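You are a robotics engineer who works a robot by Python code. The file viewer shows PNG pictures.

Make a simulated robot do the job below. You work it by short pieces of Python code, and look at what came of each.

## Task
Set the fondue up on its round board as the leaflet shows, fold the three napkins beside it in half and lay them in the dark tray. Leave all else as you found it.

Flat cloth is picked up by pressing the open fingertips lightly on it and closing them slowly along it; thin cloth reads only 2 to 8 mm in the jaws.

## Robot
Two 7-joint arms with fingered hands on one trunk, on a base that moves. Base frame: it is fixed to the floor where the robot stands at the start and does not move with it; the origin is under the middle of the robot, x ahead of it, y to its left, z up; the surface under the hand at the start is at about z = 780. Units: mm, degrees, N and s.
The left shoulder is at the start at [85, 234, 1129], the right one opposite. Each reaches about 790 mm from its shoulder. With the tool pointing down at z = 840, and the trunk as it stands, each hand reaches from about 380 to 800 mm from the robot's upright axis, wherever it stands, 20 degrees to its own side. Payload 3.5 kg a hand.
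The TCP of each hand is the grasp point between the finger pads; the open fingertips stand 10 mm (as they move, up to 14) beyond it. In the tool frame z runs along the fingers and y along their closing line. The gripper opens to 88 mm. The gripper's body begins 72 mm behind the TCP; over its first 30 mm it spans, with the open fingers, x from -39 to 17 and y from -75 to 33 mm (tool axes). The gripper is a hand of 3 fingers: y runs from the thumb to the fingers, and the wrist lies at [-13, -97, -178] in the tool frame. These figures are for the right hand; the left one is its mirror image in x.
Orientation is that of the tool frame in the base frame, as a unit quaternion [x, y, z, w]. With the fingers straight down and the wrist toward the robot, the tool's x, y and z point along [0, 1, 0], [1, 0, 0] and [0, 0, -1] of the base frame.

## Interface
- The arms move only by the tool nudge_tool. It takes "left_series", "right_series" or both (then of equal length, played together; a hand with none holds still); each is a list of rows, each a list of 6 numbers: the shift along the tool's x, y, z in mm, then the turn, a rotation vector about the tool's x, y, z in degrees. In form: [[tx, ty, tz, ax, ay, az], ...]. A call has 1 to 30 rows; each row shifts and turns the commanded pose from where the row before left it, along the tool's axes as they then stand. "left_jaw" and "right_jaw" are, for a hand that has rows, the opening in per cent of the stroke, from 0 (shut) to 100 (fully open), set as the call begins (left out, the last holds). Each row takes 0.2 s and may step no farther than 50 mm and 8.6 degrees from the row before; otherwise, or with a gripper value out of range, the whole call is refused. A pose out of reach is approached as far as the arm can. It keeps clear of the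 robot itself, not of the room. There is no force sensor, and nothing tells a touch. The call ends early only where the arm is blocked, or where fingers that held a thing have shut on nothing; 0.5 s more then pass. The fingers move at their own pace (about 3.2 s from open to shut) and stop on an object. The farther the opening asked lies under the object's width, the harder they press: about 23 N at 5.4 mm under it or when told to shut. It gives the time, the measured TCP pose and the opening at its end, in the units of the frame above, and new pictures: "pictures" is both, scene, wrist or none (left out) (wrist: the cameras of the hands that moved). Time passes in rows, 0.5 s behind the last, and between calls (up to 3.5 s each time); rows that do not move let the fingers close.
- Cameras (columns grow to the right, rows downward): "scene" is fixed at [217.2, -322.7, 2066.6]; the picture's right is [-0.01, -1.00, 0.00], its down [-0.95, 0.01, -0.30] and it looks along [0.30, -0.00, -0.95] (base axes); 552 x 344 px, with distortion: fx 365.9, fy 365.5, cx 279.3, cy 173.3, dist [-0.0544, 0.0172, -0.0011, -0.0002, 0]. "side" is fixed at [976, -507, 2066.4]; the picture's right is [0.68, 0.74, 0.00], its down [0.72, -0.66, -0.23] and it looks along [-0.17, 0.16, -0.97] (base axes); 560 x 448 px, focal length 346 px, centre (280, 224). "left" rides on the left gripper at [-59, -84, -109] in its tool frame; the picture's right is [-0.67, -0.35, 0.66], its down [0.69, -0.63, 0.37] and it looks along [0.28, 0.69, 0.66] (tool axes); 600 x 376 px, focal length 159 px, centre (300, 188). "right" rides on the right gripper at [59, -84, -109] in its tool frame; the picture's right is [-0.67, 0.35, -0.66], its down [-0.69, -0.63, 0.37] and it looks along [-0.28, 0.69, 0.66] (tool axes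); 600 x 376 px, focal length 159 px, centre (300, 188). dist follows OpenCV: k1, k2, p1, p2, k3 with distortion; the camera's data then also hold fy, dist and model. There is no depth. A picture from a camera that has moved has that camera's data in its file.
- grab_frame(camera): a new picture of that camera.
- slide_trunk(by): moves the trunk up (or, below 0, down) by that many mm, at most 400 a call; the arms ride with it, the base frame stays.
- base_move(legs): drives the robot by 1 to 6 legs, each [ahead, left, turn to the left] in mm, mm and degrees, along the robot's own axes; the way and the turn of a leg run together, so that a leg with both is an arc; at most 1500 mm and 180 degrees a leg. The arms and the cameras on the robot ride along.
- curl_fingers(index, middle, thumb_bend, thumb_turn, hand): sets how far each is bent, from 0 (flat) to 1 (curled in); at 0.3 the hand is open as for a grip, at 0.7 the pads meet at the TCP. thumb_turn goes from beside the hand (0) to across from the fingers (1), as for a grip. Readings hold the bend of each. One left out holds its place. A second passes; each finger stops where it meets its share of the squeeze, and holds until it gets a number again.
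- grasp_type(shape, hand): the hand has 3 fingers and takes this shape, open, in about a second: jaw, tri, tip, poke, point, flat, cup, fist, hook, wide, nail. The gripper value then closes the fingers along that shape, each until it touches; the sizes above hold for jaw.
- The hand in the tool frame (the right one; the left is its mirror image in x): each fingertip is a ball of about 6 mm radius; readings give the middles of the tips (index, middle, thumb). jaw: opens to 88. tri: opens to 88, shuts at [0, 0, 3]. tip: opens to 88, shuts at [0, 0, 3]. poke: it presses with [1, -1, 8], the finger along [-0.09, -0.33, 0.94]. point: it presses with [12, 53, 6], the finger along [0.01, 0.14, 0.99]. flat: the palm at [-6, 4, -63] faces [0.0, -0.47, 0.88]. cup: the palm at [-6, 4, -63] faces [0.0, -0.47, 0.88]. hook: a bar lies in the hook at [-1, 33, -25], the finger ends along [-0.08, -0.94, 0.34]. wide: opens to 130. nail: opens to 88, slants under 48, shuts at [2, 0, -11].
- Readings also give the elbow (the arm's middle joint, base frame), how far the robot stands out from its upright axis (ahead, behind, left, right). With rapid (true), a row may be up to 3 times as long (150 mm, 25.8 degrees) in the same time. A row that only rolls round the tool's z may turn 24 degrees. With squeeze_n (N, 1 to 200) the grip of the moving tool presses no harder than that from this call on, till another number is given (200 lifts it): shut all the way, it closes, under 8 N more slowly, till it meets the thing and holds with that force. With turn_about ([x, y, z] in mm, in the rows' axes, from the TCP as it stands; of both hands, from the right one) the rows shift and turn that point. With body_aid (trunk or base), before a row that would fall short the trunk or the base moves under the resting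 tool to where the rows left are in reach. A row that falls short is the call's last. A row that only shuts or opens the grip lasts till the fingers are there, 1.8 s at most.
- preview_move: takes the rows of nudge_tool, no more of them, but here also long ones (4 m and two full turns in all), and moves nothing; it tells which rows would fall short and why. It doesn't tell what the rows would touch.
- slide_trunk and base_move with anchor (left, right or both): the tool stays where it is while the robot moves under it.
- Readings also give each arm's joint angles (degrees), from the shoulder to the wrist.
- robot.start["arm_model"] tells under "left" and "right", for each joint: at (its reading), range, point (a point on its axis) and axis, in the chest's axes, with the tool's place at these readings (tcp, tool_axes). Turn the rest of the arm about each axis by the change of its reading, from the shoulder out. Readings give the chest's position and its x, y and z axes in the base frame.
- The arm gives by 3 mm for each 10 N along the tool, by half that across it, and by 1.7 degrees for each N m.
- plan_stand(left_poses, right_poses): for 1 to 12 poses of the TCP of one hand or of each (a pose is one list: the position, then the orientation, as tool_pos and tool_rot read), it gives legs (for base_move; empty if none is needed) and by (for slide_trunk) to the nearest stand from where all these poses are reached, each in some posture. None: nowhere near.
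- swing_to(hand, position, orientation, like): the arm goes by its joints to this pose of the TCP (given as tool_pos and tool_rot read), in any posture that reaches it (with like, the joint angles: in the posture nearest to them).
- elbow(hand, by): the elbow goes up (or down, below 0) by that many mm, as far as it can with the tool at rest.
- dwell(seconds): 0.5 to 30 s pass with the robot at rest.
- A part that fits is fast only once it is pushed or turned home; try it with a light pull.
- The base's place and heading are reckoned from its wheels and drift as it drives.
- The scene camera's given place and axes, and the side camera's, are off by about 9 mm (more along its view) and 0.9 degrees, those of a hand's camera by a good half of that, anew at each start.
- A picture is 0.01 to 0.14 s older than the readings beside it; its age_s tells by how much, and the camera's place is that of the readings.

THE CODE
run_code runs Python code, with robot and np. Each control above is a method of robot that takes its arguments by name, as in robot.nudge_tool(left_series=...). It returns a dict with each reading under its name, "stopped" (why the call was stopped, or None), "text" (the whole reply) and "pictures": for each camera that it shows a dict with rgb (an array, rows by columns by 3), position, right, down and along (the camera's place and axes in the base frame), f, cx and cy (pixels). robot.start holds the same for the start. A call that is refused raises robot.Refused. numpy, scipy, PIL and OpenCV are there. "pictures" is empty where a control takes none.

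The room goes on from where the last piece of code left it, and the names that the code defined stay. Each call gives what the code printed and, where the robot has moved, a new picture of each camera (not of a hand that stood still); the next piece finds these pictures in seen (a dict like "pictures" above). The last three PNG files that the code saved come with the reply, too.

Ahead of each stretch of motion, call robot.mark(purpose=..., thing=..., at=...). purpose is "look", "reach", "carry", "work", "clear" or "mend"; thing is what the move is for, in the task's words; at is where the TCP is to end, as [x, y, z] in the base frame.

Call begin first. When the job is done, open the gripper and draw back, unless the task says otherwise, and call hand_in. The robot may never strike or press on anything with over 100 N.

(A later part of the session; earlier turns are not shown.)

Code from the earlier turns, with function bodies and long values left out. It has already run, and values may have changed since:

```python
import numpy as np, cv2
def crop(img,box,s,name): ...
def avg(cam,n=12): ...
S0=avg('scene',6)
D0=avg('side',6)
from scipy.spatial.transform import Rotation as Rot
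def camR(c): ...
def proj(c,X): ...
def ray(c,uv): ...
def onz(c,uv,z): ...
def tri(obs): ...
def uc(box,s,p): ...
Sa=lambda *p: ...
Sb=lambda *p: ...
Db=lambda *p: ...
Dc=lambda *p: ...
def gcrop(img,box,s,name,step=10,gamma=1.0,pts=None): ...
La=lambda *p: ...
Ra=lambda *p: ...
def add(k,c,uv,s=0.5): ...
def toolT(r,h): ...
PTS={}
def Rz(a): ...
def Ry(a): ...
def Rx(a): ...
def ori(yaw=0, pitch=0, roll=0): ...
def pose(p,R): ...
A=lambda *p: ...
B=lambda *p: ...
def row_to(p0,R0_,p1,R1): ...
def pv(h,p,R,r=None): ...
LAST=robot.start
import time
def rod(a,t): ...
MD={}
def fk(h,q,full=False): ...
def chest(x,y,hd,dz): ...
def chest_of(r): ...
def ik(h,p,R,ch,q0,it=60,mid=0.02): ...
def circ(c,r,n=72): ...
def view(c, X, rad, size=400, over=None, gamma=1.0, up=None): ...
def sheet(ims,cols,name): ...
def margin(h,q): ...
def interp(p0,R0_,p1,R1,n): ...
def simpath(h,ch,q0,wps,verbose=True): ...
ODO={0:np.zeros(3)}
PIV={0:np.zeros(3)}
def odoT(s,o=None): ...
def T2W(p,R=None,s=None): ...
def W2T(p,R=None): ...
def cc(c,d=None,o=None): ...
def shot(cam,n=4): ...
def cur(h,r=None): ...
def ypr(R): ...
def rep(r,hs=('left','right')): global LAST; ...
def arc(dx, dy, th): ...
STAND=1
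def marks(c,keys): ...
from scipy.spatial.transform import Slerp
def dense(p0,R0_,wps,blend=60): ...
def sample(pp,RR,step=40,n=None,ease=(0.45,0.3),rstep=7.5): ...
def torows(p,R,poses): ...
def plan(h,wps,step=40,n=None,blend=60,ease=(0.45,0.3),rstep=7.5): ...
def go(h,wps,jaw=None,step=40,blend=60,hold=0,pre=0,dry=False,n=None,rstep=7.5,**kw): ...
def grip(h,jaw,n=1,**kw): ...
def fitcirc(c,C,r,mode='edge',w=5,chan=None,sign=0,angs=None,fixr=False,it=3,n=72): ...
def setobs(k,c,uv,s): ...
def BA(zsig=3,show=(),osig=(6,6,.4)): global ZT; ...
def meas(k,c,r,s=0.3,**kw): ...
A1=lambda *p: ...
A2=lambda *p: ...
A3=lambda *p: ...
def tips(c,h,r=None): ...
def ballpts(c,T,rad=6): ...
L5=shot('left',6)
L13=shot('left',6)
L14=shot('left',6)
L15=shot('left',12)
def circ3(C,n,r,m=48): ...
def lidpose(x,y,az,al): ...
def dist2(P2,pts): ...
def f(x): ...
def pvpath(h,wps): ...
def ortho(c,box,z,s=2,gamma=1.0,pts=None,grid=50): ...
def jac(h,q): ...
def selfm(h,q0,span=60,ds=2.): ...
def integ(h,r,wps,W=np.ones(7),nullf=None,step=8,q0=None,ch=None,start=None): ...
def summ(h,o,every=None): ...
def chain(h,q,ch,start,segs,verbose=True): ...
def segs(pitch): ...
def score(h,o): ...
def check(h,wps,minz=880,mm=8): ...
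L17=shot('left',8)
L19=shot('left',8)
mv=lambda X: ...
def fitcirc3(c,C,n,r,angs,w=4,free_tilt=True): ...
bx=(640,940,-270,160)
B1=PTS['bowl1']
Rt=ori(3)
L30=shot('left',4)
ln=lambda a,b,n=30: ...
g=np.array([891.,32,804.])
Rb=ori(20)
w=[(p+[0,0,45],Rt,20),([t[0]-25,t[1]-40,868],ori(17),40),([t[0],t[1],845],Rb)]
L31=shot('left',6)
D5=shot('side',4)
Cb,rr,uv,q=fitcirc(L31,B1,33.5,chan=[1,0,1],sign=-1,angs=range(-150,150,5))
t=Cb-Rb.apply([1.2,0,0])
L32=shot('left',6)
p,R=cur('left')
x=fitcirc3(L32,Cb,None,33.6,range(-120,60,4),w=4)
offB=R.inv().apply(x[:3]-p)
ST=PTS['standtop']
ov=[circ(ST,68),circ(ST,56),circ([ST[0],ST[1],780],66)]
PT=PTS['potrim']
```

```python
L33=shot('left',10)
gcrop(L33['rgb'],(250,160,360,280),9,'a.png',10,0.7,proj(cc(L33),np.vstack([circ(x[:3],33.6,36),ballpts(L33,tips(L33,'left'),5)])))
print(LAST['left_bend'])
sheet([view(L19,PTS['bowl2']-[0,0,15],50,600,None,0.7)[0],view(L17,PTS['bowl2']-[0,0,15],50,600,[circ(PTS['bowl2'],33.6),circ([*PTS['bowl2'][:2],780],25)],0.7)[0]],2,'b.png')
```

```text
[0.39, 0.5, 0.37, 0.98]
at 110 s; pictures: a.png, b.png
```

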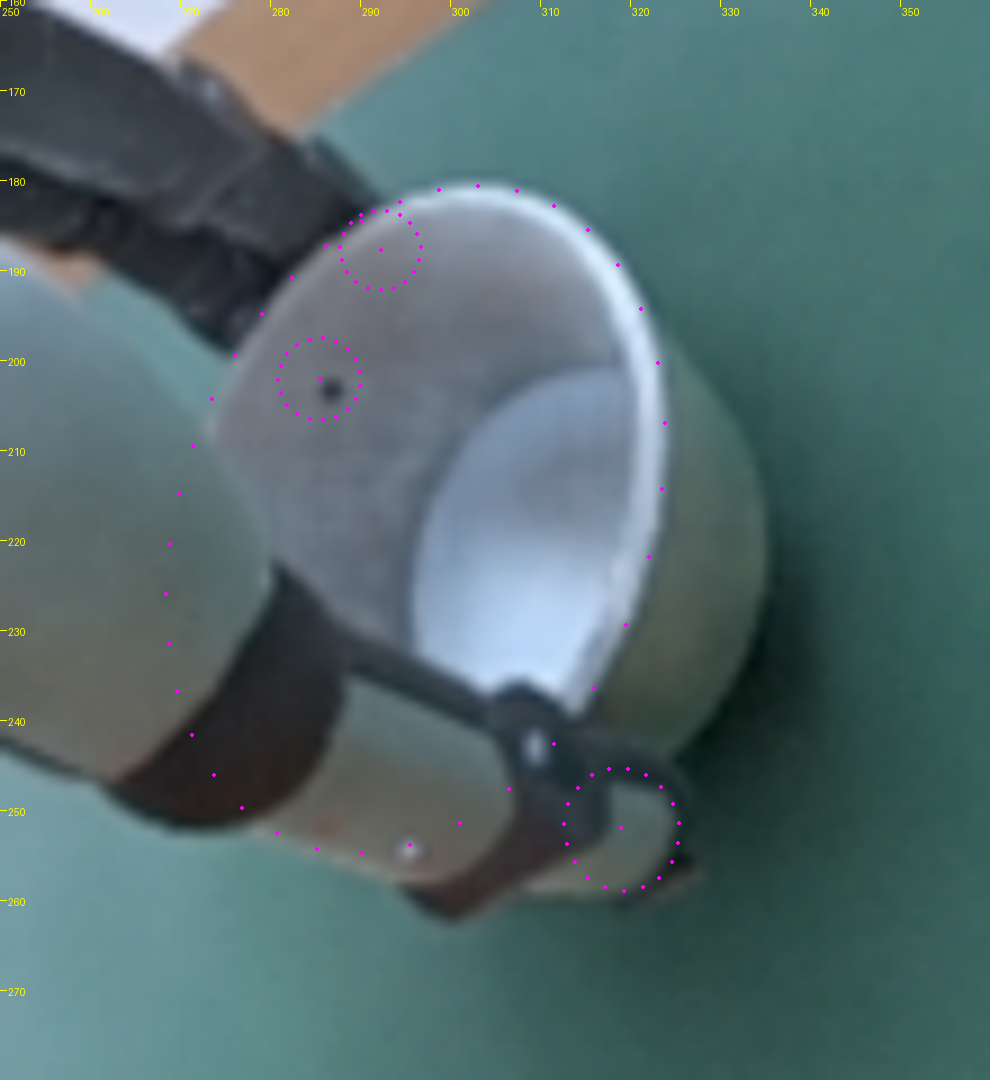

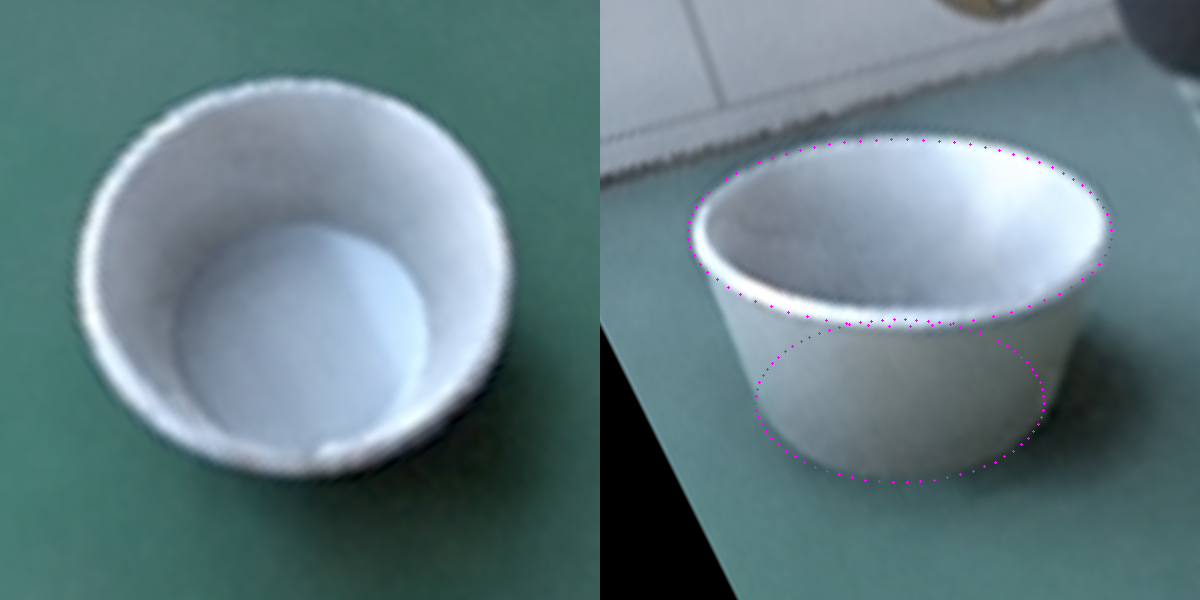

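```python
def chest(x,y,hd,dz):
    pit=max(0,10.2-0.091*dz); a=np.radians(pit)
    loc=np.array([-21+265*np.sin(a),-1.5,1119+dz+265*(np.cos(a)-np.cos(np.radians(10.2)))])
    Rb=Rz(hd).as_matrix(); return np.array([x,y,0])+Rb@loc, Rb@Ry(pit).as_matrix()
print(chest(121.9,16.7,-71.8,-100),chest_of(LAST))
def tcp_of(h,q,ch):
    p,R=fk(h,q); return ch[1]@p+ch[0],Rot.from_matrix(ch[1]@R)
def trunk_sim(h,q,b,dz0,dz1,anchor=False):
    p0,R0_=tcp_of(h,q,chest(*b,dz0)); q=np.array(q,float); out=[]
    for dz in np.linspace(dz0,dz1,25)[1:]:
        ch=chest(*b,dz); pt=ch[1].T@(p0+[0,0,0 if anchor else dz-dz0]-ch[0]); Rt=ch[1].T@R0_.as_matrix()
        for k in range(3):
            J,P,p_,R_=jac(h,q); e=np.r_[(pt-p_)/1000,Rot.from_matrix(Rt@R_.T).as_rotvec()]; q=q+np.degrees(J.T@np.linalg.solve(J@J.T+1e-6*np.eye(6),e))
        out.append((q.copy(),ch[1]@fk(h,q,True)[2][3]+ch[0]))
    return q,out
def forkR(a): # tool x up, tool z level at azimuth a
    z=Rz(a).apply([1,0,0]); x=np.array([0,0,1.]); return Rot.from_matrix(np.c_[x,np.cross(z,x),z])
def allik(h,p,R,ch,n=60,seed=0):
    rs=np.random.RandomState(seed); rg=MD[h]['rng']; S=[]
    for i in range(n):
        q,e,P=ik(h,p,R,ch,rs.uniform(rg[:,0]+15,rg[:,1]-15),it=80,mid=0)
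        if e<1 and all(np.abs(q-s[0]).max()>12 for s in S): S.append((q,P[3]))
    return S
def summ(h,o):
    Q=np.array([x[0] for x in o]); E=np.array([x[1] for x in o]); rg=MD[h]['rng']; mg=np.minimum(Q-rg[:,0],rg[:,1]-Q).min(0)
    return 'q %s elb %s | elb min z %d y %d..%d | marg %s | min|j6| %d'%(Q[-1].round(0).astype(int).tolist(),E[-1].round(0).astype(int).tolist(),E[:,2].min(),E[:,1].min(),E[:,1].max(),mg.round(0).astype(int).tolist(),abs(Q[:,5]).min())
BB=(125,-500,28)
chB=chest(*BB,-100); print('shoulder',chB[1]@MD['right']['pt'][1]+chB[0])
def standsegs(yw=0):
    return [('in',[([1003,-735,850],ori(0))]),('carry',[([1003,-735,890],ori(0)),([880,-690,1000],ori(yw*.3)),([560,-450,1005],ori(yw)),([539,-438,869],ori(yw))]),('up',[([539,-438,980],ori(yw))])]
for q,e in allik('right',[990,-730,930],ori(0),chB):
    q2,s2,o=chain('right',q,chB,(np.array([990.,-730,930]),ori(0)),standsegs(30),False)
    print(q.round(0),e.round(0),summ('right',o))
```

```text
(array([ 141.2722729 ,  -47.02363976, 1008.29541606]), array([[ 0.29478199,  0.94997205,  0.10323119],
       [-0.89658453,  0.31233492, -0.31397944],
       [-0.33051439,  0.        ,  0.94380095]])) (array([ 141.8,  -46.6, 1007.1]), array([[ 0.296 ,  0.9495,  0.1039],
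       [-0.897 ,  0.3137, -0.3115],
       [-0.3284, -0.001 ,  0.9445]]))
shoulder [ 331.89902178 -662.2596789   996.1174275 ]
[ 79.  73. -18.  45.  80. -92.  37.] [ 625. -767. 1008.] q [110, 73, -45, 144, 135, -129, 140] elb [626, -726, 1101] | elb min z 975 y -871..-719 | marg [60, 46, 95, -9, 29, 35, 27] | min|j6| 79
[  84.   79.  -38.   45. -136.   84.  169.] [ 619. -779. 1031.] q [106, 70, -41, 144, -142, 135, 223] elb [632, -717, 1086] | elb min z 993 y -874..-717 | marg [64, 40, 94, -9, 2, 29, -61] | min|j6| 73
[  85.   49.   42.   45.   26. -105.   19.] [ 646. -678.  977.] q [106, -47, 40, 144, 7, -182, 34] elb [328, -351, 950] | elb min z 821 y -688..-346 | marg [54, -25, 83, -7, 131, -19, 137] | min|j6| 92
[  80.   57.   23.   45.   47. -104.   28.] [ 640. -714.  975.] q [112, -50, 48, 144, 28, -205, 56] elb [310, -350, 963] | elb min z 854 y -720..-343 | marg [49, -32, 80, -7, 92, -54, 94] | min|j6| 90
[109.  39.  93.  46. -40. -85. -10.] [ 645. -610. 1049.] q [149, -56, 92, 145, -44, -124, -16] elb [254, -356, 1018] | elb min z 951 y -625..-345 | marg [21, -47, 45, -10, 119, 40, 136] | min|j6| 76
[ 96.  41.  68.  46.  -7. -98.   4.] [ 649. -634. 1003.] q [116, -52, 52, 144, -24, -150, 4] elb [302, -350, 970] | elb min z 920 y -647..-343 | marg [48, -45, 73, -9, 137, 10, 157] | min|j6| 87
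[117.  41. 109.  46. -61. -75. -17.] [ 640. -610. 1081.] q [176, -53, 123, 145, -53, -108, -25] elb [224, -368, 1061] | elb min z 974 y -623..-362 | marg [-6, -44, 9, -9, 103, 56, 123] | min|j6| 67
[107.  84. -89.  46. 115. -68.  34.] [ 609. -780. 1082.] q [138, 81, -79, 145, 123, -102, 125] elb [582, -758, 1172] | elb min z 1046 y -874..-726 | marg [32, 38, 57, -10, 40, 62, 33] | min|j6| 55
[ 82.  53.  31.  45. 151. 105. 138.] [ 643. -698.  974.] q [97, 61, -29, 144, 160, 196, 167] elb [646, -685, 1041] | elb min z 926 y -791..-684 | marg [73, 72, 109, -8, 1, -32, 0] | min|j6| 92
[112.  40.  98.  46.  87.  82. 120.] [ 644. -609. 1058.] q [161, -55, 106, 145, 54, 117, 82] elb [241, -360, 1035] | elb min z 956 y -623..-353 | marg [9, -46, 34, -10, 70, 47, 49] | min|j6| 73
[128.  48. 135.  45.  50.  59. 129.] [ 628. -633. 1126.] q [211, -8, 174, 143, 66, 43, 114] elb [194, -503, 1261] | elb min z 1076 y -643..-419 | marg [-41, 2, -36, -7, 52, 106, 42] | min|j6| 39
[ 92.  82. -58.  46. 102. -77.  37.] [ 614. -783. 1052.] q [119, 77, -57, 145, 130, -117, 133] elb [610, -742, 1130] | elb min z 1018 y -874..-725 | marg [51, 38, 82, -10, 34, 47, 31] | min|j6| 65
[100.  40.  74.  46. 107.  95. 122.] [ 649. -625. 1013.] q [127, -54, 66, 145, 41, 138, 69] elb [282, -351, 988] | elb min z 933 y -636..-342 | marg [38, -46, 67, -10, 50, 26, 46] | min|j6| 84
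at 110 s; pictures: none, as the robot has not moved
```

```python
def base_sim(h,q,b0,b1,dz):
    p0,R0_=tcp_of(h,q,chest(*b0,dz)); q=np.array(q,float); out=[]
    for t in np.linspace(0,1,25)[1:]:
        ch=chest(*(np.array(b0)*(1-t)+np.array(b1)*t),dz); pt=ch[1].T@(p0-ch[0]); Rt=ch[1].T@R0_.as_matrix()
        for k in range(3):
            J,P,p_,R_=jac(h,q); e=np.r_[(pt-p_)/1000,Rot.from_matrix(Rt@R_.T).as_rotvec()]; q=q+np.degrees(J.T@np.linalg.solve(J@J.T+1e-6*np.eye(6),e))
        out.append((q.copy(),ch[1]@fk(h,q,True)[2][3]+ch[0]))
    return q,out
FK_={'yel':(422,-757),'red':(513,-753),'blu':(559,-751),'whi':(468,-755)}
def forksegs(k,a,pit=0):
    x,y=FK_[k]; T=PTS[k]; Rf=ori(2,pit); Ri=forkR(a)
    return [(k+' pick',[([x,y,880],Rf),([x,y,804],Rf)]),(k+' hover',[([x,y+5,870],Rf),([(x+T[0])/2,-680,1060],Rot.from_matrix(Slerp([0,1],Rot.concatenate([Rf,Ri]))(0.55).as_matrix())),([T[0],T[1]-30,1115],Ri),([T[0],T[1],1110],Ri)]),(k+' in',[([T[0],T[1],990],Ri)]),(k+' out',[(np.array([T[0],T[1],995])-Ri.apply([0,0,60]),Ri)])]
BB=(125,-480,28); B2=(135,-470,0)
def fullsim(q,a=75,dzF=90,verbose=True):
    chB=chest(*BB,-100); allo=[]
    q,s,o=chain('right',q,chB,(np.array([990.,-730,930]),ori(0)),[('in',[([1003,-735,850],ori(0))]),('lift',[([1000,-735,885],ori(0)),([900,-700,975],ori(0)),([760,-580,1000],ori(0))])],verbose); allo+=o
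    q,o=base_sim('right',q,BB,B2,-100); allo+=o
    if verbose: print('   turn',summ('right',o))
    q,s,o=chain('right',q,chest(*B2,-100),s,[('place',[([550,-445,1000],ori(15)),([539,-438,869],ori(15))])],verbose); allo+=o
    q,o=trunk_sim('right',q,B2,-100,dzF); allo+=o
    if verbose: print('   trunk',summ('right',o))
    ch=chest(*B2,dzF); s=tcp_of('right',q,ch); sg=[]
    for k in('yel','red','blu','whi'): sg+=forksegs(k,a)
    q,s,o=chain('right',q,ch,s,sg,verbose); allo+=o
    return q,s,allo
for q0 in ([79,73,-18,45,80,-92,37],[92,82,-58,46,102,-77,37]):
    q0,e,P=ik('right',[990,-730,930],ori(0),chest(*BB,-100),q0,mid=0); print(q0.round(0),e,P[3].round(0)); fullsim(q0)
```

```text
[ 79.  74. -17.  42.  81. -91.  34.] 1.577924810956819e-05 [ 623. -751. 1011.]
   in q [72, 70, -17, 38, 78, -78, 27] elb [623, -747, 978] | elb min z 978 y -752..-747 | marg [92, 74, 130, 36, 83, 74, 139] | min|j6| 78
   lift q [69, 97, -19, 115, 117, -119, 104] elb [559, -836, 1066] | elb min z 981 y -845..-747 | marg [96, 48, 128, 29, 47, 45, 68] | min|j6| 79
   turn q [100, 45, -38, 92, 103, -131, 101] elb [547, -805, 1023] | elb min z 1022 y -834..-804 | marg [70, 53, 109, 30, 47, 31, 63] | min|j6| 122
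   place q [104, 34, -65, 131, 105, -131, 145] elb [563, -736, 1011] | elb min z 1011 y -807..-736 | marg [54, 57, 82, 13, 40, 30, 27] | min|j6| 130
   trunk q [79, 30, -63, 117, 89, -118, 121] elb [475, -757, 1187] | elb min z 1017 y -756..-737 | marg [67, 53, 82, 13, 60, 33, 28] | min|j6| 118
   yel pick q [19, 78, -71, 133, 14, -65, 109] elb [227, -996, 1134] | elb min z 1133 y -1004..-763 | marg [85, 54, 76, -4, 76, 45, 47] | min|j6| 65
   yel hover q [42, 15, -45, 103, 0, -43, 148] elb [381, -739, 1000] | elb min z 999 y -1007..-738 | marg [85, 38, 76, -1, 129, 95, 24] | min|j6| 23
   yel in q [29, 8, -44, 88, -26, -20, 149] elb [320, -717, 953] | elb min z 952 y -738..-716 | marg [95, 31, 101, 42, 138, 122, 23] | min|j6| 20
   yel out q [25, 19, -44, 99, -20, -21, 150] elb [307, -776, 954] | elb min z 951 y -776..-724 | marg [91, 32, 103, 45, 139, 143, 22] | min|j6| 20
   red pick q [47, 73, -90, 120, 23, -58, 111] elb [312, -971, 1157] | elb min z 958 y -981..-786 | marg [92, 44, 57, 13, 129, 104, 23] | min|j6| 22
   red hover q [47, 14, -59, 109, -7, -60, 170] elb [399, -726, 1016] | elb min z 1015 y -998..-725 | marg [112, 37, 57, 6, 128, 103, 2] | min|j6| 21
   red in q [37, 12, -65, 95, -35, -45, 183] elb [352, -728, 974] | elb min z 973 y -730..-726 | marg [103, 35, 82, 35, 129, 105, -11] | min|j6| 44
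   red out q [33, 23, -65, 107, -33, -45, 182] elb [337, -786, 975] | elb min z 972 y -785..-734 | marg [99, 36, 82, 37, 129, 119, -11] | min|j6| 44
   blu pick q [65, 68, -108, 112, 24, -51, 119] elb [366, -941, 1189] | elb min z 979 y -954..-793 | marg [95, 47, 38, 17, 130, 112, -8] | min|j6| 45
   blu hover q [37, 48, -43, 116, 3, -28, 159] elb [346, -899, 1057] | elb min z 1056 y -985..-898 | marg [91, 57, 38, 20, 129, 111, 13] | min|j6| 14
   blu in q [23, 34, -39, 101, -18, -9, 152] elb [293, -855, 980] | elb min z 980 y -896..-855 | marg [89, 57, 104, 29, 146, 137, 13] | min|j6| 8
   blu out q [17, 43, -35, 105, -17, -3, 153] elb [265, -896, 996] | elb min z 982 y -896..-860 | marg [83, 58, 109, 39, 146, 156, 19] | min|j6| 3
   whi pick q [47, 76, -97, 127, 16, -62, 120] elb [301, -979, 1167] | elb min z 1002 y -992..-903 | marg [84, 60, 50, 6, 137, 100, 18] | min|j6| 4
   whi hover q [30, 64, -45, 130, -14, -30, 182] elb [295, -959, 1098] | elb min z 1098 y -1001..-959 | marg [92, 46, 50, 4, 137, 100, -12] | min|j6| 17
   whi in q [12, 45, -38, 114, -43, -10, 179] elb [236, -909, 996] | elb min z 996 y -957..-909 | marg [78, 68, 102, 15, 121, 135, -10] | min|j6| 9
   whi out q [2, 48, -26, 116, -46, 2, 178] elb [190, -927, 1004] | elb min z 997 y -927..-912 | marg [68, 69, 111, 28, 118, 155, -7] | min|j6| 0
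[ 91.  83. -57.  43. 103. -77.  33.] 1.564787175965076e-05 [ 612. -766. 1052.]
   in q [83, 78, -58, 39, 102, -65, 27] elb [619, -759, 1017] | elb min z 1017 y -766..-758 | marg [80, 64, 89, 37, 61, 88, 139] | min|j6| 65
   lift q [97, 104, -53, 116, 115, -107, 100] elb [540, -841, 1103] | elb min z 1020 y -848..-759 | marg [73, 41, 89, 28, 49, 57, 72] | min|j6| 66
   turn q [110, 54, -57, 93, 105, -113, 97] elb [531, -827, 1077] | elb min z 1077 y -842..-826 | marg [60, 45, 90, 28, 50, 50, 69] | min|j6| 107
   place q [115, 38, -75, 131, 100, -114, 142] elb [558, -740, 1070] | elb min z 1069 y -827..-740 | marg [45, 61, 72, 13, 45, 47, 30] | min|j6| 113
   trunk q [92, 35, -76, 118, 88, -101, 121] elb [476, -760, 1259] | elb min z 1077 y -760..-741 | marg [56, 58, 71, 13, 64, 50, 31] | min|j6| 101
   yel pick q [40, 79, -97, 133, 10, -67, 124] elb [275, -989, 1164] | elb min z 1164 y -996..-766 | marg [78, 59, 50, -5, 77, 62, 43] | min|j6| 66
   yel hover q [53, 24, -58, 103, -6, -48, 173] elb [420, -769, 1051] | elb min z 1051 y -1000..-768 | marg [107, 46, 51, -1, 140, 95, -1] | min|j6| 21
   yel in q [39, 17, -58, 89, -38, -31, 183] elb [366, -750, 988] | elb min z 987 y -768..-749 | marg [105, 40, 88, 41, 126, 117, -11] | min|j6| 31
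   yel out q [35, 27, -57, 100, -35, -31, 182] elb [349, -807, 991] | elb min z 987 y -806..-756 | marg [101, 41, 89, 44, 127, 133, -10] | min|j6| 30
   red pick q [64, 71, -112, 120, 18, -57, 126] elb [351, -953, 1192] | elb min z 996 y -965..-815 | marg [95, 52, 34, 13, 132, 107, -9] | min|j6| 31
   red hover q [60, 20, -70, 110, -5, -67, 189] elb [438, -739, 1072] | elb min z 1071 y -992..-739 | marg [92, 43, 34, 5, 136, 97, -17] | min|j6| 20
   red in q [50, 17, -79, 95, -30, -58, 202] elb [403, -735, 1021] | elb min z 1021 y -740..-735 | marg [111, 40, 68, 35, 134, 97, -30] | min|j6| 57
   red out q [47, 27, -79, 107, -30, -59, 202] elb [392, -794, 1025] | elb min z 1021 y -793..-742 | marg [113, 41, 68, 37, 134, 105, -30] | min|j6| 58
   blu pick q [80, 62, -128, 111, 17, -49, 137] elb [403, -910, 1224] | elb min z 1030 y -929..-800 | marg [77, 52, 15, 18, 135, 105, -29] | min|j6| 45
   blu hover q [45, 54, -54, 116, -12, -31, 183] elb [363, -913, 1099] | elb min z 1098 y -980..-910 | marg [74, 57, 16, 20, 140, 115, -12] | min|j6| 13
   blu in q [26, 38, -45, 101, -42, -13, 182] elb [307, -869, 997] | elb min z 997 y -911..-868 | marg [92, 61, 93, 29, 122, 134, -11] | min|j6| 12
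   blu out q [19, 44, -37, 105, -45, -5, 183] elb [270, -902, 1003] | elb min z 998 y -901..-873 | marg [85, 62, 103, 39, 119, 152, -11] | min|j6| 4
   whi pick q [62, 74, -115, 127, 12, -63, 132] elb [336, -964, 1192] | elb min z 1011 y -985..-909 | marg [85, 61, 31, 7, 120, 101, -12] | min|j6| 5
   whi hover q [44, 71, -62, 131, -27, -37, 207] elb [319, -966, 1153] | elb min z 1152 y -997..-965 | marg [92, 46, 31, 4, 131, 100, -39] | min|j6| 18
   whi in q [28, 58, -60, 115, -62, -30, 220] elb [292, -941, 1063] | elb min z 1062 y -965..-941 | marg [94, 77, 85, 14, 102, 128, -48] | min|j6| 30
   whi out q [22, 67, -56, 117, -78, -28, 239] elb [256, -972, 1092] | elb min z 1065 y -972..-945 | marg [88, 80, 87, 27, 86, 134, -67] | min|j6| 28
at 110 s; pictures: none, as the robot has not moved
```

```python
import itertools
def integ_fast(h,q,ch,start,wps,step=22):
    return integ(h,None,wps,q0=q,ch=ch,start=start,step=step)
def stats(h,o):
    Q=np.array([x[0] for x in o]); E=np.array([x[1] for x in o]); rg=MD[h]['rng']; mg=np.minimum(Q-rg[:,0],rg[:,1]-Q).min(0); mg[3]=min(mg[3],Q[:,3].min()-20)
    return mg,E
t0=time.time(); res=[]
for bx_,by_,hd,dz,a in itertools.product((20,120),(-230,-330),(-20,0),(-100,0,90),(30,55,80)):
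    ch=chest(bx_,by_,hd,dz); s=(np.array([422,-757,880.]),ori(2))
    q,e,P=ik('right',s[0],s[1],ch,[40,55,-40,100,50,-80,90],mid=0)
    if e>1: continue
    allo=[]
    for nm,w in forksegs('yel',a)+forksegs('whi',a):
        o=integ_fast('right',q,ch,s,w); q=o[-1][0]; s=(np.array(w[-1][0],float),w[-1][1]); allo+=o
    mg,E=stats('right',allo); res.append(((bx_,by_,hd,dz,a),round(mg.min()),int(mg.argmin())+1,round(E[:,2].min()),round(E[:,1].min()),round(min(abs(x[0][5]) for x in allo))))
print(time.time()-t0)
for r_ in sorted(res,key=lambda x:-x[1])[:40]: print(r_)
```

```text
5.129168748855591
((20, -330, -20, 0, 80), 23, 5, 948, -872, 15)
((20, -330, 0, 90, 55), 23, 2, 937, -869, 1)
((20, -230, -20, -100, 55), 22, 7, 856, -797, 4)
((20, -330, -20, -100, 80), 20, 4, 875, -896, 20)
((20, -330, -20, 0, 55), 19, 2, 884, -872, 12)
((120, -330, -20, 90, 55), 15, 2, 930, -867, 1)
((120, -330, -20, 0, 55), 14, 4, 870, -883, 10)
((20, -330, -20, -100, 55), 13, 7, 844, -896, 29)
((120, -230, -20, 90, 30), 12, 2, 916, -770, 0)
((20, -230, -20, -100, 80), 11, 5, 909, -797, 17)
((20, -230, -20, 90, 55), 10, 3, 993, -745, 0)
((120, -230, 0, 0, 80), 10, 2, 951, -768, 0)
((20, -230, -20, 0, 80), 9, 5, 952, -778, 21)
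((20, -330, -20, 90, 55), 8, 2, 975, -838, 0)
((120, -230, -20, 90, 55), 8, 3, 943, -767, 0)
((20, -230, -20, 0, 30), 5, 7, 873, -778, 6)
((20, -330, -20, 90, 80), 2, 4, 1007, -840, 25)
((120, -330, -20, 90, 30), -1, 7, 919, -869, 27)
((20, -230, -20, 90, 30), -2, 2, 943, -754, 2)
((20, -230, 0, 90, 55), -4, 5, 1011, -770, 1)
((120, -330, -20, 90, 80), -4, 3, 1036, -864, 0)
((120, -230, -20, 90, 80), -5, 5, 996, -766, 8)
((120, -230, 0, 90, 30), -6, 7, 930, -773, 0)
((120, -230, 0, 90, 55), -6, 1, 926, -773, 0)
((20, -330, -20, 0, 30), -7, 7, 885, -873, 37)
((20, -330, 0, 90, 30), -8, 7, 928, -870, 23)
((120, -230, -20, -100, 55), -11, 1, 881, -794, 5)
((20, -230, 0, 90, 30), -12, 5, 974, -771, 0)
((20, -230, -20, 0, 55), -13, 3, 901, -778, 0)
((20, -230, 0, -100, 55), -15, 2, 1139, -734, 3)
((20, -230, 0, -100, 80), -15, 5, 1058, -757, 3)
((20, -230, 0, 90, 80), -16, 5, 1011, -770, 10)
((20, -330, 0, 90, 80), -17, 3, 1085, -869, 1)
((120, -230, -20, 0, 80), -19, 3, 1077, -783, 0)
((20, -330, -20, 90, 30), -23, 7, 934, -847, 22)
((20, -230, -20, -100, 30), -26, 7, 864, -797, 30)
((20, -330, -20, -100, 30), -26, 7, 872, -896, 49)
((120, -230, -20, 0, 55), -26, 3, 883, -783, 0)
((20, -230, 0, 0, 80), -29, 2, 1186, -747, 2)
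((120, -330, -20, 0, 80), -32, 5, 917, -883, 9)
at 110 s; pictures: none, as the robot has not moved
```

```python
BB=(125,-480,28); B2=(20,-335,-20)
def fullsim(q,a=80,dzF=0,verbose=True,order=('yel','red','blu','whi')):
    chB=chest(*BB,-100); allo=[]
    q,s,o=chain('right',q,chB,(np.array([990.,-730,930]),ori(0)),[('in',[([1003,-735,850],ori(0))]),('lift',[([1000,-735,885],ori(0)),([900,-700,975],ori(0)),([680,-530,1000],ori(0))])],verbose); allo+=o
    q,o=base_sim('right',q,BB,B2,-100); allo+=o
    if verbose: print('   turn',summ('right',o))
    q,s,o=chain('right',q,chest(*B2,-100),s,[('place',[([550,-445,1000],ori(0)),([539,-438,869],ori(0))])],verbose); allo+=o
    q,o=trunk_sim('right',q,B2,-100,dzF); allo+=o
    if verbose: print('   trunk',summ('right',o))
    ch=chest(*B2,dzF); s=tcp_of('right',q,ch); sg=[]
    for k in order: sg+=forksegs(k,a)
    q,s,o=chain('right',q,ch,s,sg,verbose); allo+=o
    return q,s,allo
for q0 in ([79,73,-18,45,80,-92,37],[80,65,3,45,63,-99,33]):
    q0,e,P=ik('right',[990,-730,930],ori(0),chest(*BB,-100),q0,mid=0); print(q0.round(0),e,P[3].round(0)); fullsim(q0)
# left arm: withdraw to a rest pose in the robot frame
def rf(b,x,y,z): return np.array([b[0],b[1],0])+Rz(b[2]).apply([x,y,z])
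bA=(121.9,16.7,-71.8); p,R=cur('left')
for rest,yw in(((430,430,960),20),((480,380,960),10),((400,480,960),30)):
    w=[(p+[-8,-3,60],R,30),(rf(bA,*rest),ori(bA[2]+yw))]
    o=integ('left',LAST,w); print(rest,rf(bA,*rest).round(0),summ('left',o))
```

```text
[ 79.  74. -17.  42.  81. -91.  34.] 1.577924810956819e-05 [ 623. -751. 1011.]
   in q [72, 70, -17, 38, 78, -78, 27] elb [623, -747, 978] | elb min z 978 y -752..-747 | marg [92, 74, 130, 36, 83, 74, 139] | min|j6| 78
   lift q [87, 93, -30, 129, 132, -135, 133] elb [577, -812, 1078] | elb min z 981 y -851..-747 | marg [83, 46, 117, 15, 32, 29, 39] | min|j6| 79
   turn q [110, 16, -29, 53, 77, -111, 60] elb [358, -645, 1031] | elb min z 994 y -809..-644 | marg [60, 39, 114, 16, 33, 23, 40] | min|j6| 110
   place q [87, 17, -43, 102, 83, -131, 104] elb [332, -675, 906] | elb min z 905 y -675..-647 | marg [61, 39, 104, 42, 65, 26, 65] | min|j6| 112
   trunk q [78, 15, -45, 93, 75, -118, 91] elb [293, -664, 1026] | elb min z 910 y -674..-664 | marg [84, 38, 102, 42, 81, 33, 69] | min|j6| 118
   yel pick q [29, 49, -18, 107, 69, -80, 36] elb [47, -821, 930] | elb min z 929 y -840..-670 | marg [92, 39, 103, 28, 85, 46, 81] | min|j6| 80
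   yel hover q [69, 0, -19, 72, 71, -42, 73] elb [278, -604, 971] | elb min z 932 y -841..-604 | marg [96, 23, 128, 32, 55, 74, 99] | min|j6| 41
   yel in q [59, -3, -21, 64, 86, -33, 42] elb [247, -592, 927] | elb min z 927 y -604..-591 | marg [102, 20, 126, 62, 78, 123, 101] | min|j6| 33
   yel out q [55, 3, -19, 70, 91, -39, 45] elb [235, -629, 917] | elb min z 917 y -629..-596 | marg [112, 20, 126, 63, 73, 125, 127] | min|j6| 33
   red pick q [48, 46, -33, 87, 69, -72, 34] elb [134, -815, 962] | elb min z 917 y -827..-635 | marg [114, 28, 114, 52, 74, 83, 118] | min|j6| 39
   red hover q [62, 0, -28, 91, 51, -44, 98] elb [257, -607, 940] | elb min z 940 y -831..-606 | marg [108, 23, 114, 46, 53, 82, 74] | min|j6| 44
   red in q [53, 4, -39, 84, 54, -24, 81] elb [222, -621, 903] | elb min z 902 y -621..-607 | marg [109, 23, 108, 53, 110, 121, 75] | min|j6| 23
   red out q [52, 14, -39, 91, 62, -24, 80] elb [209, -677, 907] | elb min z 902 y -677..-628 | marg [117, 28, 108, 53, 102, 140, 91] | min|j6| 23
   blu pick q [65, 49, -58, 75, 76, -55, 34] elb [183, -819, 1026] | elb min z 911 y -830..-685 | marg [99, 39, 89, 50, 71, 101, 92] | min|j6| 24
   blu hover q [73, 31, -36, 69, 122, -34, 47] elb [254, -747, 1026] | elb min z 1026 y -829..-746 | marg [93, 54, 89, 63, 37, 97, 125] | min|j6| 33
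   blu in q [61, 20, -28, 60, 128, -40, 25] elb [239, -708, 958] | elb min z 957 y -745..-708 | marg [98, 43, 112, 58, 36, 124, 127] | min|j6| 33
   blu out q [60, 25, -24, 59, 133, -48, 25] elb [227, -733, 962] | elb min z 958 y -732..-711 | marg [109, 44, 120, 57, 31, 116, 147] | min|j6| 40
   whi pick q [52, 62, -51, 99, 70, -58, 44] elb [102, -859, 1024] | elb min z 963 y -868..-737 | marg [110, 49, 96, 41, 32, 100, 126] | min|j6| 47
   whi hover q [64, 43, -33, 87, 122, -33, 53] elb [196, -804, 1014] | elb min z 1013 y -869..-803 | marg [104, 66, 96, 41, 36, 99, 119] | min|j6| 33
   whi in q [51, 32, -27, 79, 127, -39, 32] elb [178, -763, 937] | elb min z 937 y -801..-763 | marg [107, 55, 114, 58, 37, 125, 121] | min|j6| 33
   whi out q [50, 36, -22, 75, 135, -48, 30] elb [165, -781, 944] | elb min z 938 y -780..-765 | marg [116, 55, 120, 65, 29, 116, 140] | min|j6| 39
[ 78.  66.   5.  42.  65. -98.  31.] 3.546049058345505e-05 [ 631. -730.  991.]
   in q [71, 63, 4, 38, 62, -85, 24] elb [628, -730, 960] | elb min z 960 y -731..-729 | marg [93, 81, 142, 36, 100, 67, 142] | min|j6| 84
   lift q [83, 91, -25, 129, 135, -141, 136] elb [583, -807, 1066] | elb min z 950 y -829..-729 | marg [87, 56, 122, 15, 29, 23, 36] | min|j6| 85
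   turn q [108, 13, -22, 53, 71, -114, 59] elb [360, -634, 1022] | elb min z 971 y -804..-634 | marg [62, 36, 118, 17, 30, 14, 36] | min|j6| 113
   place q [81, 10, -36, 102, 80, -140, 101] elb [325, -647, 873] | elb min z 873 y -648..-635 | marg [63, 33, 111, 42, 66, 15, 63] | min|j6| 116
   trunk q [74, 9, -38, 93, 71, -124, 88] elb [287, -643, 1000] | elb min z 878 y -646..-643 | marg [89, 32, 109, 42, 85, 25, 71] | min|j6| 124
   yel pick q [26, 39, -9, 107, 67, -89, 31] elb [52, -788, 895] | elb min z 894 y -810..-649 | marg [92, 33, 109, 29, 86, 39, 84] | min|j6| 89
   yel hover q [67, -7, -10, 72, 68, -49, 69] elb [273, -575, 963] | elb min z 897 y -814..-574 | marg [93, 16, 137, 33, 58, 63, 101] | min|j6| 48
   yel in q [57, -9, -11, 63, 81, -41, 41] elb [242, -565, 922] | elb min z 921 y -574..-565 | marg [104, 14, 135, 61, 83, 116, 105] | min|j6| 40
   yel out q [54, -3, -10, 70, 85, -47, 45] elb [232, -600, 910] | elb min z 909 y -599..-569 | marg [114, 14, 136, 63, 79, 117, 127] | min|j6| 41
   red pick q [44, 38, -22, 87, 66, -79, 30] elb [135, -790, 932] | elb min z 908 y -804..-605 | marg [110, 21, 125, 52, 78, 74, 119] | min|j6| 48
   red hover q [58, -7, -21, 91, 53, -51, 89] elb [247, -572, 926] | elb min z 926 y -808..-572 | marg [110, 16, 125, 47, 58, 71, 83] | min|j6| 50
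   red in q [48, -3, -30, 83, 59, -32, 69] elb [208, -589, 887] | elb min z 887 y -588..-572 | marg [113, 16, 117, 54, 105, 114, 84] | min|j6| 31
   red out q [46, 6, -29, 90, 68, -35, 69] elb [196, -636, 883] | elb min z 882 y -635..-594 | marg [112, 21, 117, 54, 96, 129, 103] | min|j6| 32
   blu pick q [57, 42, -40, 74, 71, -66, 30] elb [177, -800, 982] | elb min z 884 y -813..-642 | marg [108, 30, 107, 51, 76, 88, 102] | min|j6| 35
   blu hover q [68, 22, -20, 69, 107, -46, 55] elb [258, -715, 994] | elb min z 985 y -812..-715 | marg [98, 45, 107, 62, 49, 85, 117] | min|j6| 45
   blu in q [59, 13, -15, 60, 114, -48, 32] elb [239, -681, 941] | elb min z 940 y -713..-681 | marg [103, 36, 127, 58, 50, 116, 119] | min|j6| 45
   blu out q [58, 18, -11, 59, 120, -56, 32] elb [230, -708, 946] | elb min z 941 y -708..-684 | marg [111, 37, 133, 57, 44, 108, 140] | min|j6| 49
   whi pick q [42, 53, -33, 98, 69, -71, 38] elb [92, -836, 968] | elb min z 946 y -850..-712 | marg [108, 42, 114, 42, 45, 85, 128] | min|j6| 55
   whi hover q [58, 32, -17, 86, 108, -48, 63] elb [205, -766, 970] | elb min z 970 y -851..-766 | marg [108, 55, 114, 41, 48, 85, 109] | min|j6| 47
   whi in q [48, 23, -14, 79, 114, -50, 41] elb [180, -728, 911] | elb min z 910 y -764..-728 | marg [113, 46, 130, 58, 50, 114, 111] | min|j6| 47
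   whi out q [47, 27, -10, 75, 123, -58, 39] elb [171, -751, 920] | elb min z 911 y -750..-731 | marg [113, 46, 133, 66, 41, 106, 132] | min|j6| 50
(430, 430, 960) [ 665. -257.  960.] q [-36, 93, 77, 124, 112, -98, 81] elb [660, 101, 1056] | elb min z 937 y 101..232 | marg [26, 54, 63, 18, 52, 56, 90] | min|j6| 81
(480, 380, 960) [ 633. -321.  960.] q [-32, 105, 69, 119, 110, -87, 75] elb [665, 49, 1087] | elb min z 937 y 48..231 | marg [28, 42, 64, 18, 54, 57, 93] | min|j6| 81
(400, 480, 960) [ 703. -213.  960.] q [-39, 86, 81, 124, 112, -104, 85] elb [649, 133, 1040] | elb min z 937 y 133..230 | marg [26, 61, 63, 20, 52, 55, 87] | min|j6| 81
at 110 s; pictures: none, as the robot has not moved
```

```python
BB=(121,-490,28)
p,R=cur('left')
robot.mark(purpose='carry',thing='bowl',at=list(rf(bA,380,520,960)))
w=[(p+[-6,-3,50],R,25),(rf(bA,380,520,960),ori(bA[2]+35))]
if check('left',w): go('left',w,step=36)
L34=shot('left',6); p,R=cur('left'); print(LAST['left_fingertips'])
sheet([gcrop(c['rgb'],(260,170,345,270),6,None,10,0.7) for c in (L33,L34)],2,'a.png')
chB=chest(*BB,-100)
qB,e,P=ik('right',[990,-730,930],ori(0),chB,[79,73,-18,45,80,-92,37],mid=0); print(qB.round(0))
o=integ('right',None,[(rf(BB,540,-400,1000),ori(BB[2]-25))],q0=qB,ch=chB,start=(np.array([990.,-730,930]),ori(0))); qT=o[-1][0]; print(summ('right',o))
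q0=np.array(LAST['right_joint angles']); ch=chest_of(LAST)
for t in np.linspace(0,1,6):
    q=q0*(1-t)+qT*t; print(tcp_of('right',q,ch)[0].round(0),(ch[1]@fk('right',q,True)[2][3]+ch[0]).round(0))
```

```text
model: q [-39, 82, 82, 121, 111, -106, 82] elb [641, 153, 1027] | elb min z 937 y 152..227 | marg [26, 65, 65, 23, 53, 55, 90] | min|j6| 81
t 113.8 stopped: None
left [ 734.8 -182.1  962.1] ypr [-36.6   0.2  -0.2] gap 69.0 q [-39.6, 81.4, 83.0, 121.3, 111.4, -106.1, 82.3] elbow [638.0, 153.0, 1028.0]
[[-5.0, 37.5, 6.1], [9.6, 28.4, 4.2], [0.9, -40.1, 4.1]]
[ 81.  72. -18.  41.  80. -90.  34.]
q [69, 93, -19, 108, 113, -118, 96] elb [568, -835, 1052] | elb min z 1001 y -836..-760 | marg [92, 54, 128, 36, 51, 46, 76] | min|j6| 92
[-103. -447.  783.] [-219. -283. 1230.]
[-109. -553.  843.] [-266. -271. 1199.]
[-127. -614.  902.] [-300. -275. 1158.]
[-135. -637.  942.] [-317. -294. 1115.]
[-121. -637.  969.] [-315. -326. 1077.]
[ -88. -622.  999.] [-293. -366. 1051.]
at 114 s; pictures: scene, left, side, a.png
```

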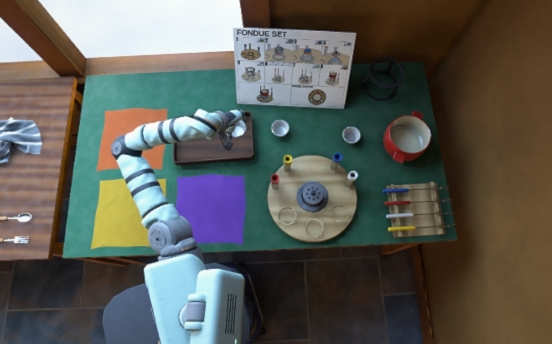

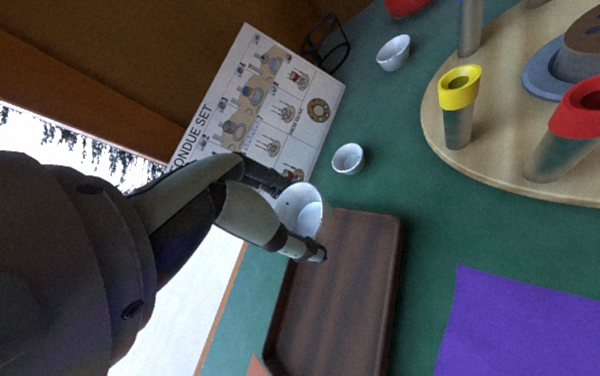

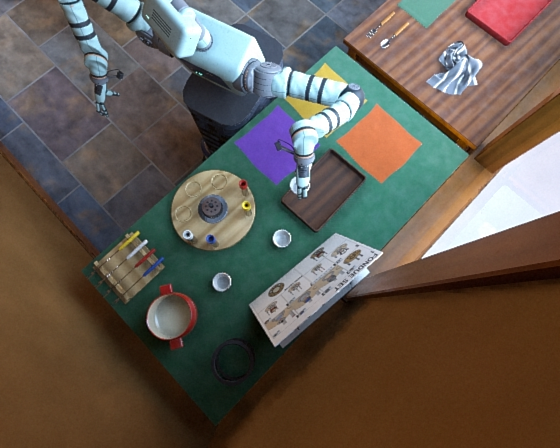

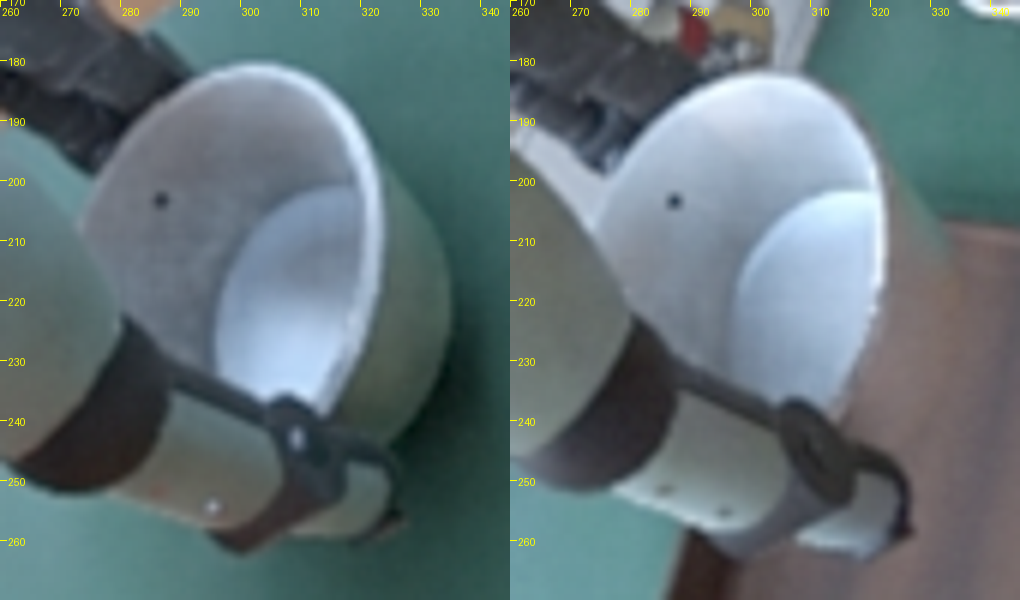

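```python
robot.mark(purpose='reach',thing='wire stand',at=[1003,-735,850])
pt,Rt_=W2T(rf(bA,540,-400,1000),ori(bA[2]-25))
r=robot.swing_to(hand='right',position=[float(v) for v in pt],orientation=Rt_.as_quat().tolist(),like=[float(v) for v in qT]); rep(r)
def base_now():
    b=LAST['robot x, y, heading']; p=T2W(np.array([b[0],b[1],0.])); return np.array([p[0],p[1],b[2]+ODO[STAND][2]])
def drive(target,**kw):
    global STAND
    b=base_now(); d=Rz(-b[2]).apply([target[0]-b[0],target[1]-b[1],0])
    r=robot.base_move(legs=[arc(d[0],d[1],target[2]-b[2])],**kw); newstand(r); return r
def newstand(r):
    global STAND
    piv=np.array([*r['robot x, y, heading'][:2],0.]); w=T2W(piv); s=STAND+1; PIV[s]=piv; ODO[s]=np.array([w[0]-piv[0],w[1]-piv[1],ODO[STAND][2]]); STAND=s
    rep(r); print('base',r['robot x, y, heading'],base_now().round(1))
if np.abs(np.array(LAST['right_joint angles'])-qT).max()<25: drive(BB)
R1_=shot('right',6); L35=shot('left',4)
```

```text
t 116.5 stopped: None
left [ 734.9 -182.1  962.1] ypr [-36.6   0.2  -0.2] gap 65.5 q [-39.6, 81.3, 83.4, 121.2, 111.7, -106.4, 82.3] elbow [638.0, 153.0, 1027.0]
right [ -89.8 -621.9  999.9] ypr [-96.6  -0.1  -0. ] gap 87.9 q [70.9, 96.6, -21.1, 109.4, 114.5, -115.0, 95.2] elbow [-301.0, -356.0, 1062.0]
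t 121.2 stopped: None
left [234.8 160.9 962. ] ypr [60.7  0.2 -0.2] gap 66.7 q [-39.6, 81.2, 83.4, 121.3, 111.7, -106.4, 82.3] elbow [-83.0, 25.0, 1027.0]
right [ 774.8 -601.5 1000.1] ypr [ 0.6 -0.2  0. ] gap 87.9 q [70.9, 96.7, -21.1, 109.5, 114.5, -115.1, 95.3] elbow [540.0, -842.0, 1062.0]
base [115.7, -473.2, 25.7] [ 117.  -476.3   25.9]
at 121 s; pictures: scene, right, left, side
```

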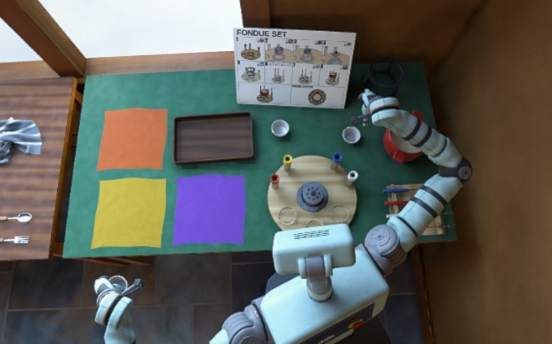

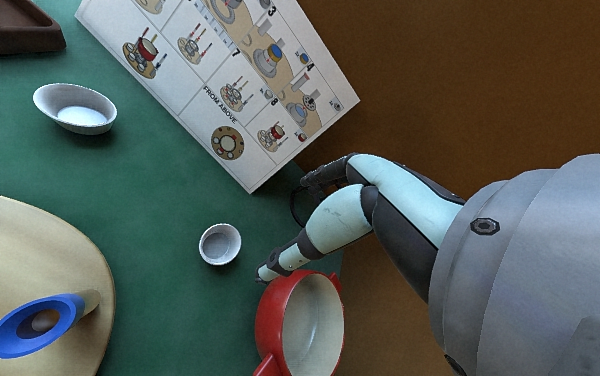

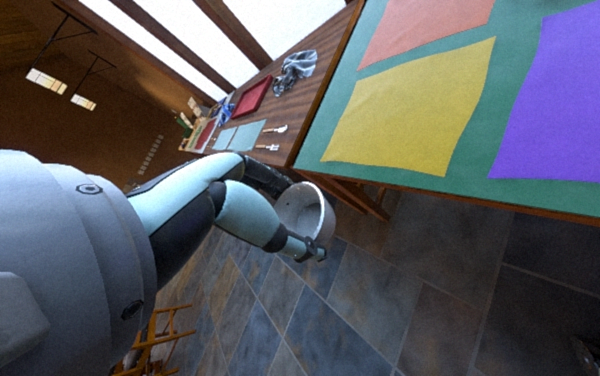

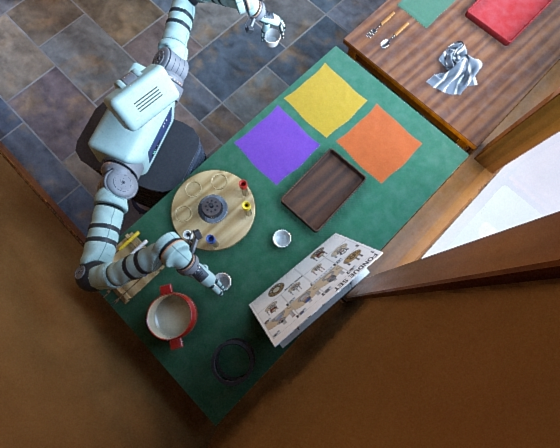

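```python
print(LAST['left_fingertips'])
R1_=shot('right',12)
ks=['bowl2','bowl3','blu','potrim','standtop','puNL','yeNR','yeNL','yeFR','orNR']
for k,kw in(('bowl2',{}),('bowl3',{})): print(PTS[k],fitcirc(R1_,PTS[k],33.6,chan=[1,0,1],sign=-1,w=10,it=4))
gcrop(L35['rgb'],(260,0,600,280),3.5,'a.png',20,0.8,marks(L35,ks))
sheet([view(R1_,[975,-400,900],210,1300,None,0.8)[0]],1,'b.png')
gcrop(R1_['rgb'],(0,60,360,376),3.5,'c.png',20,0.8,marks(R1_,ks))
```

```text
[[-5.0, 37.5, 6.1], [10.0, 28.2, 5.5], [0.3, -38.8, 3.7]]
[ 804.18826961 -325.95239505  813.57115731] (array([ 806.5570485 , -332.63578202,  813.57115731]), np.float64(33.03168147081062), array([ 79.71847272, 105.1421023 ]), (72, 0.19))
[ 772.86596306 -593.5151221   813.54604295] (array([ 774.20647198, -598.28035028,  813.54604295]), np.float64(33.0665283426691), array([221.84225414, 243.07975727]), (72, 0.17))
at 121 s; pictures: a.png, b.png, c.png
```

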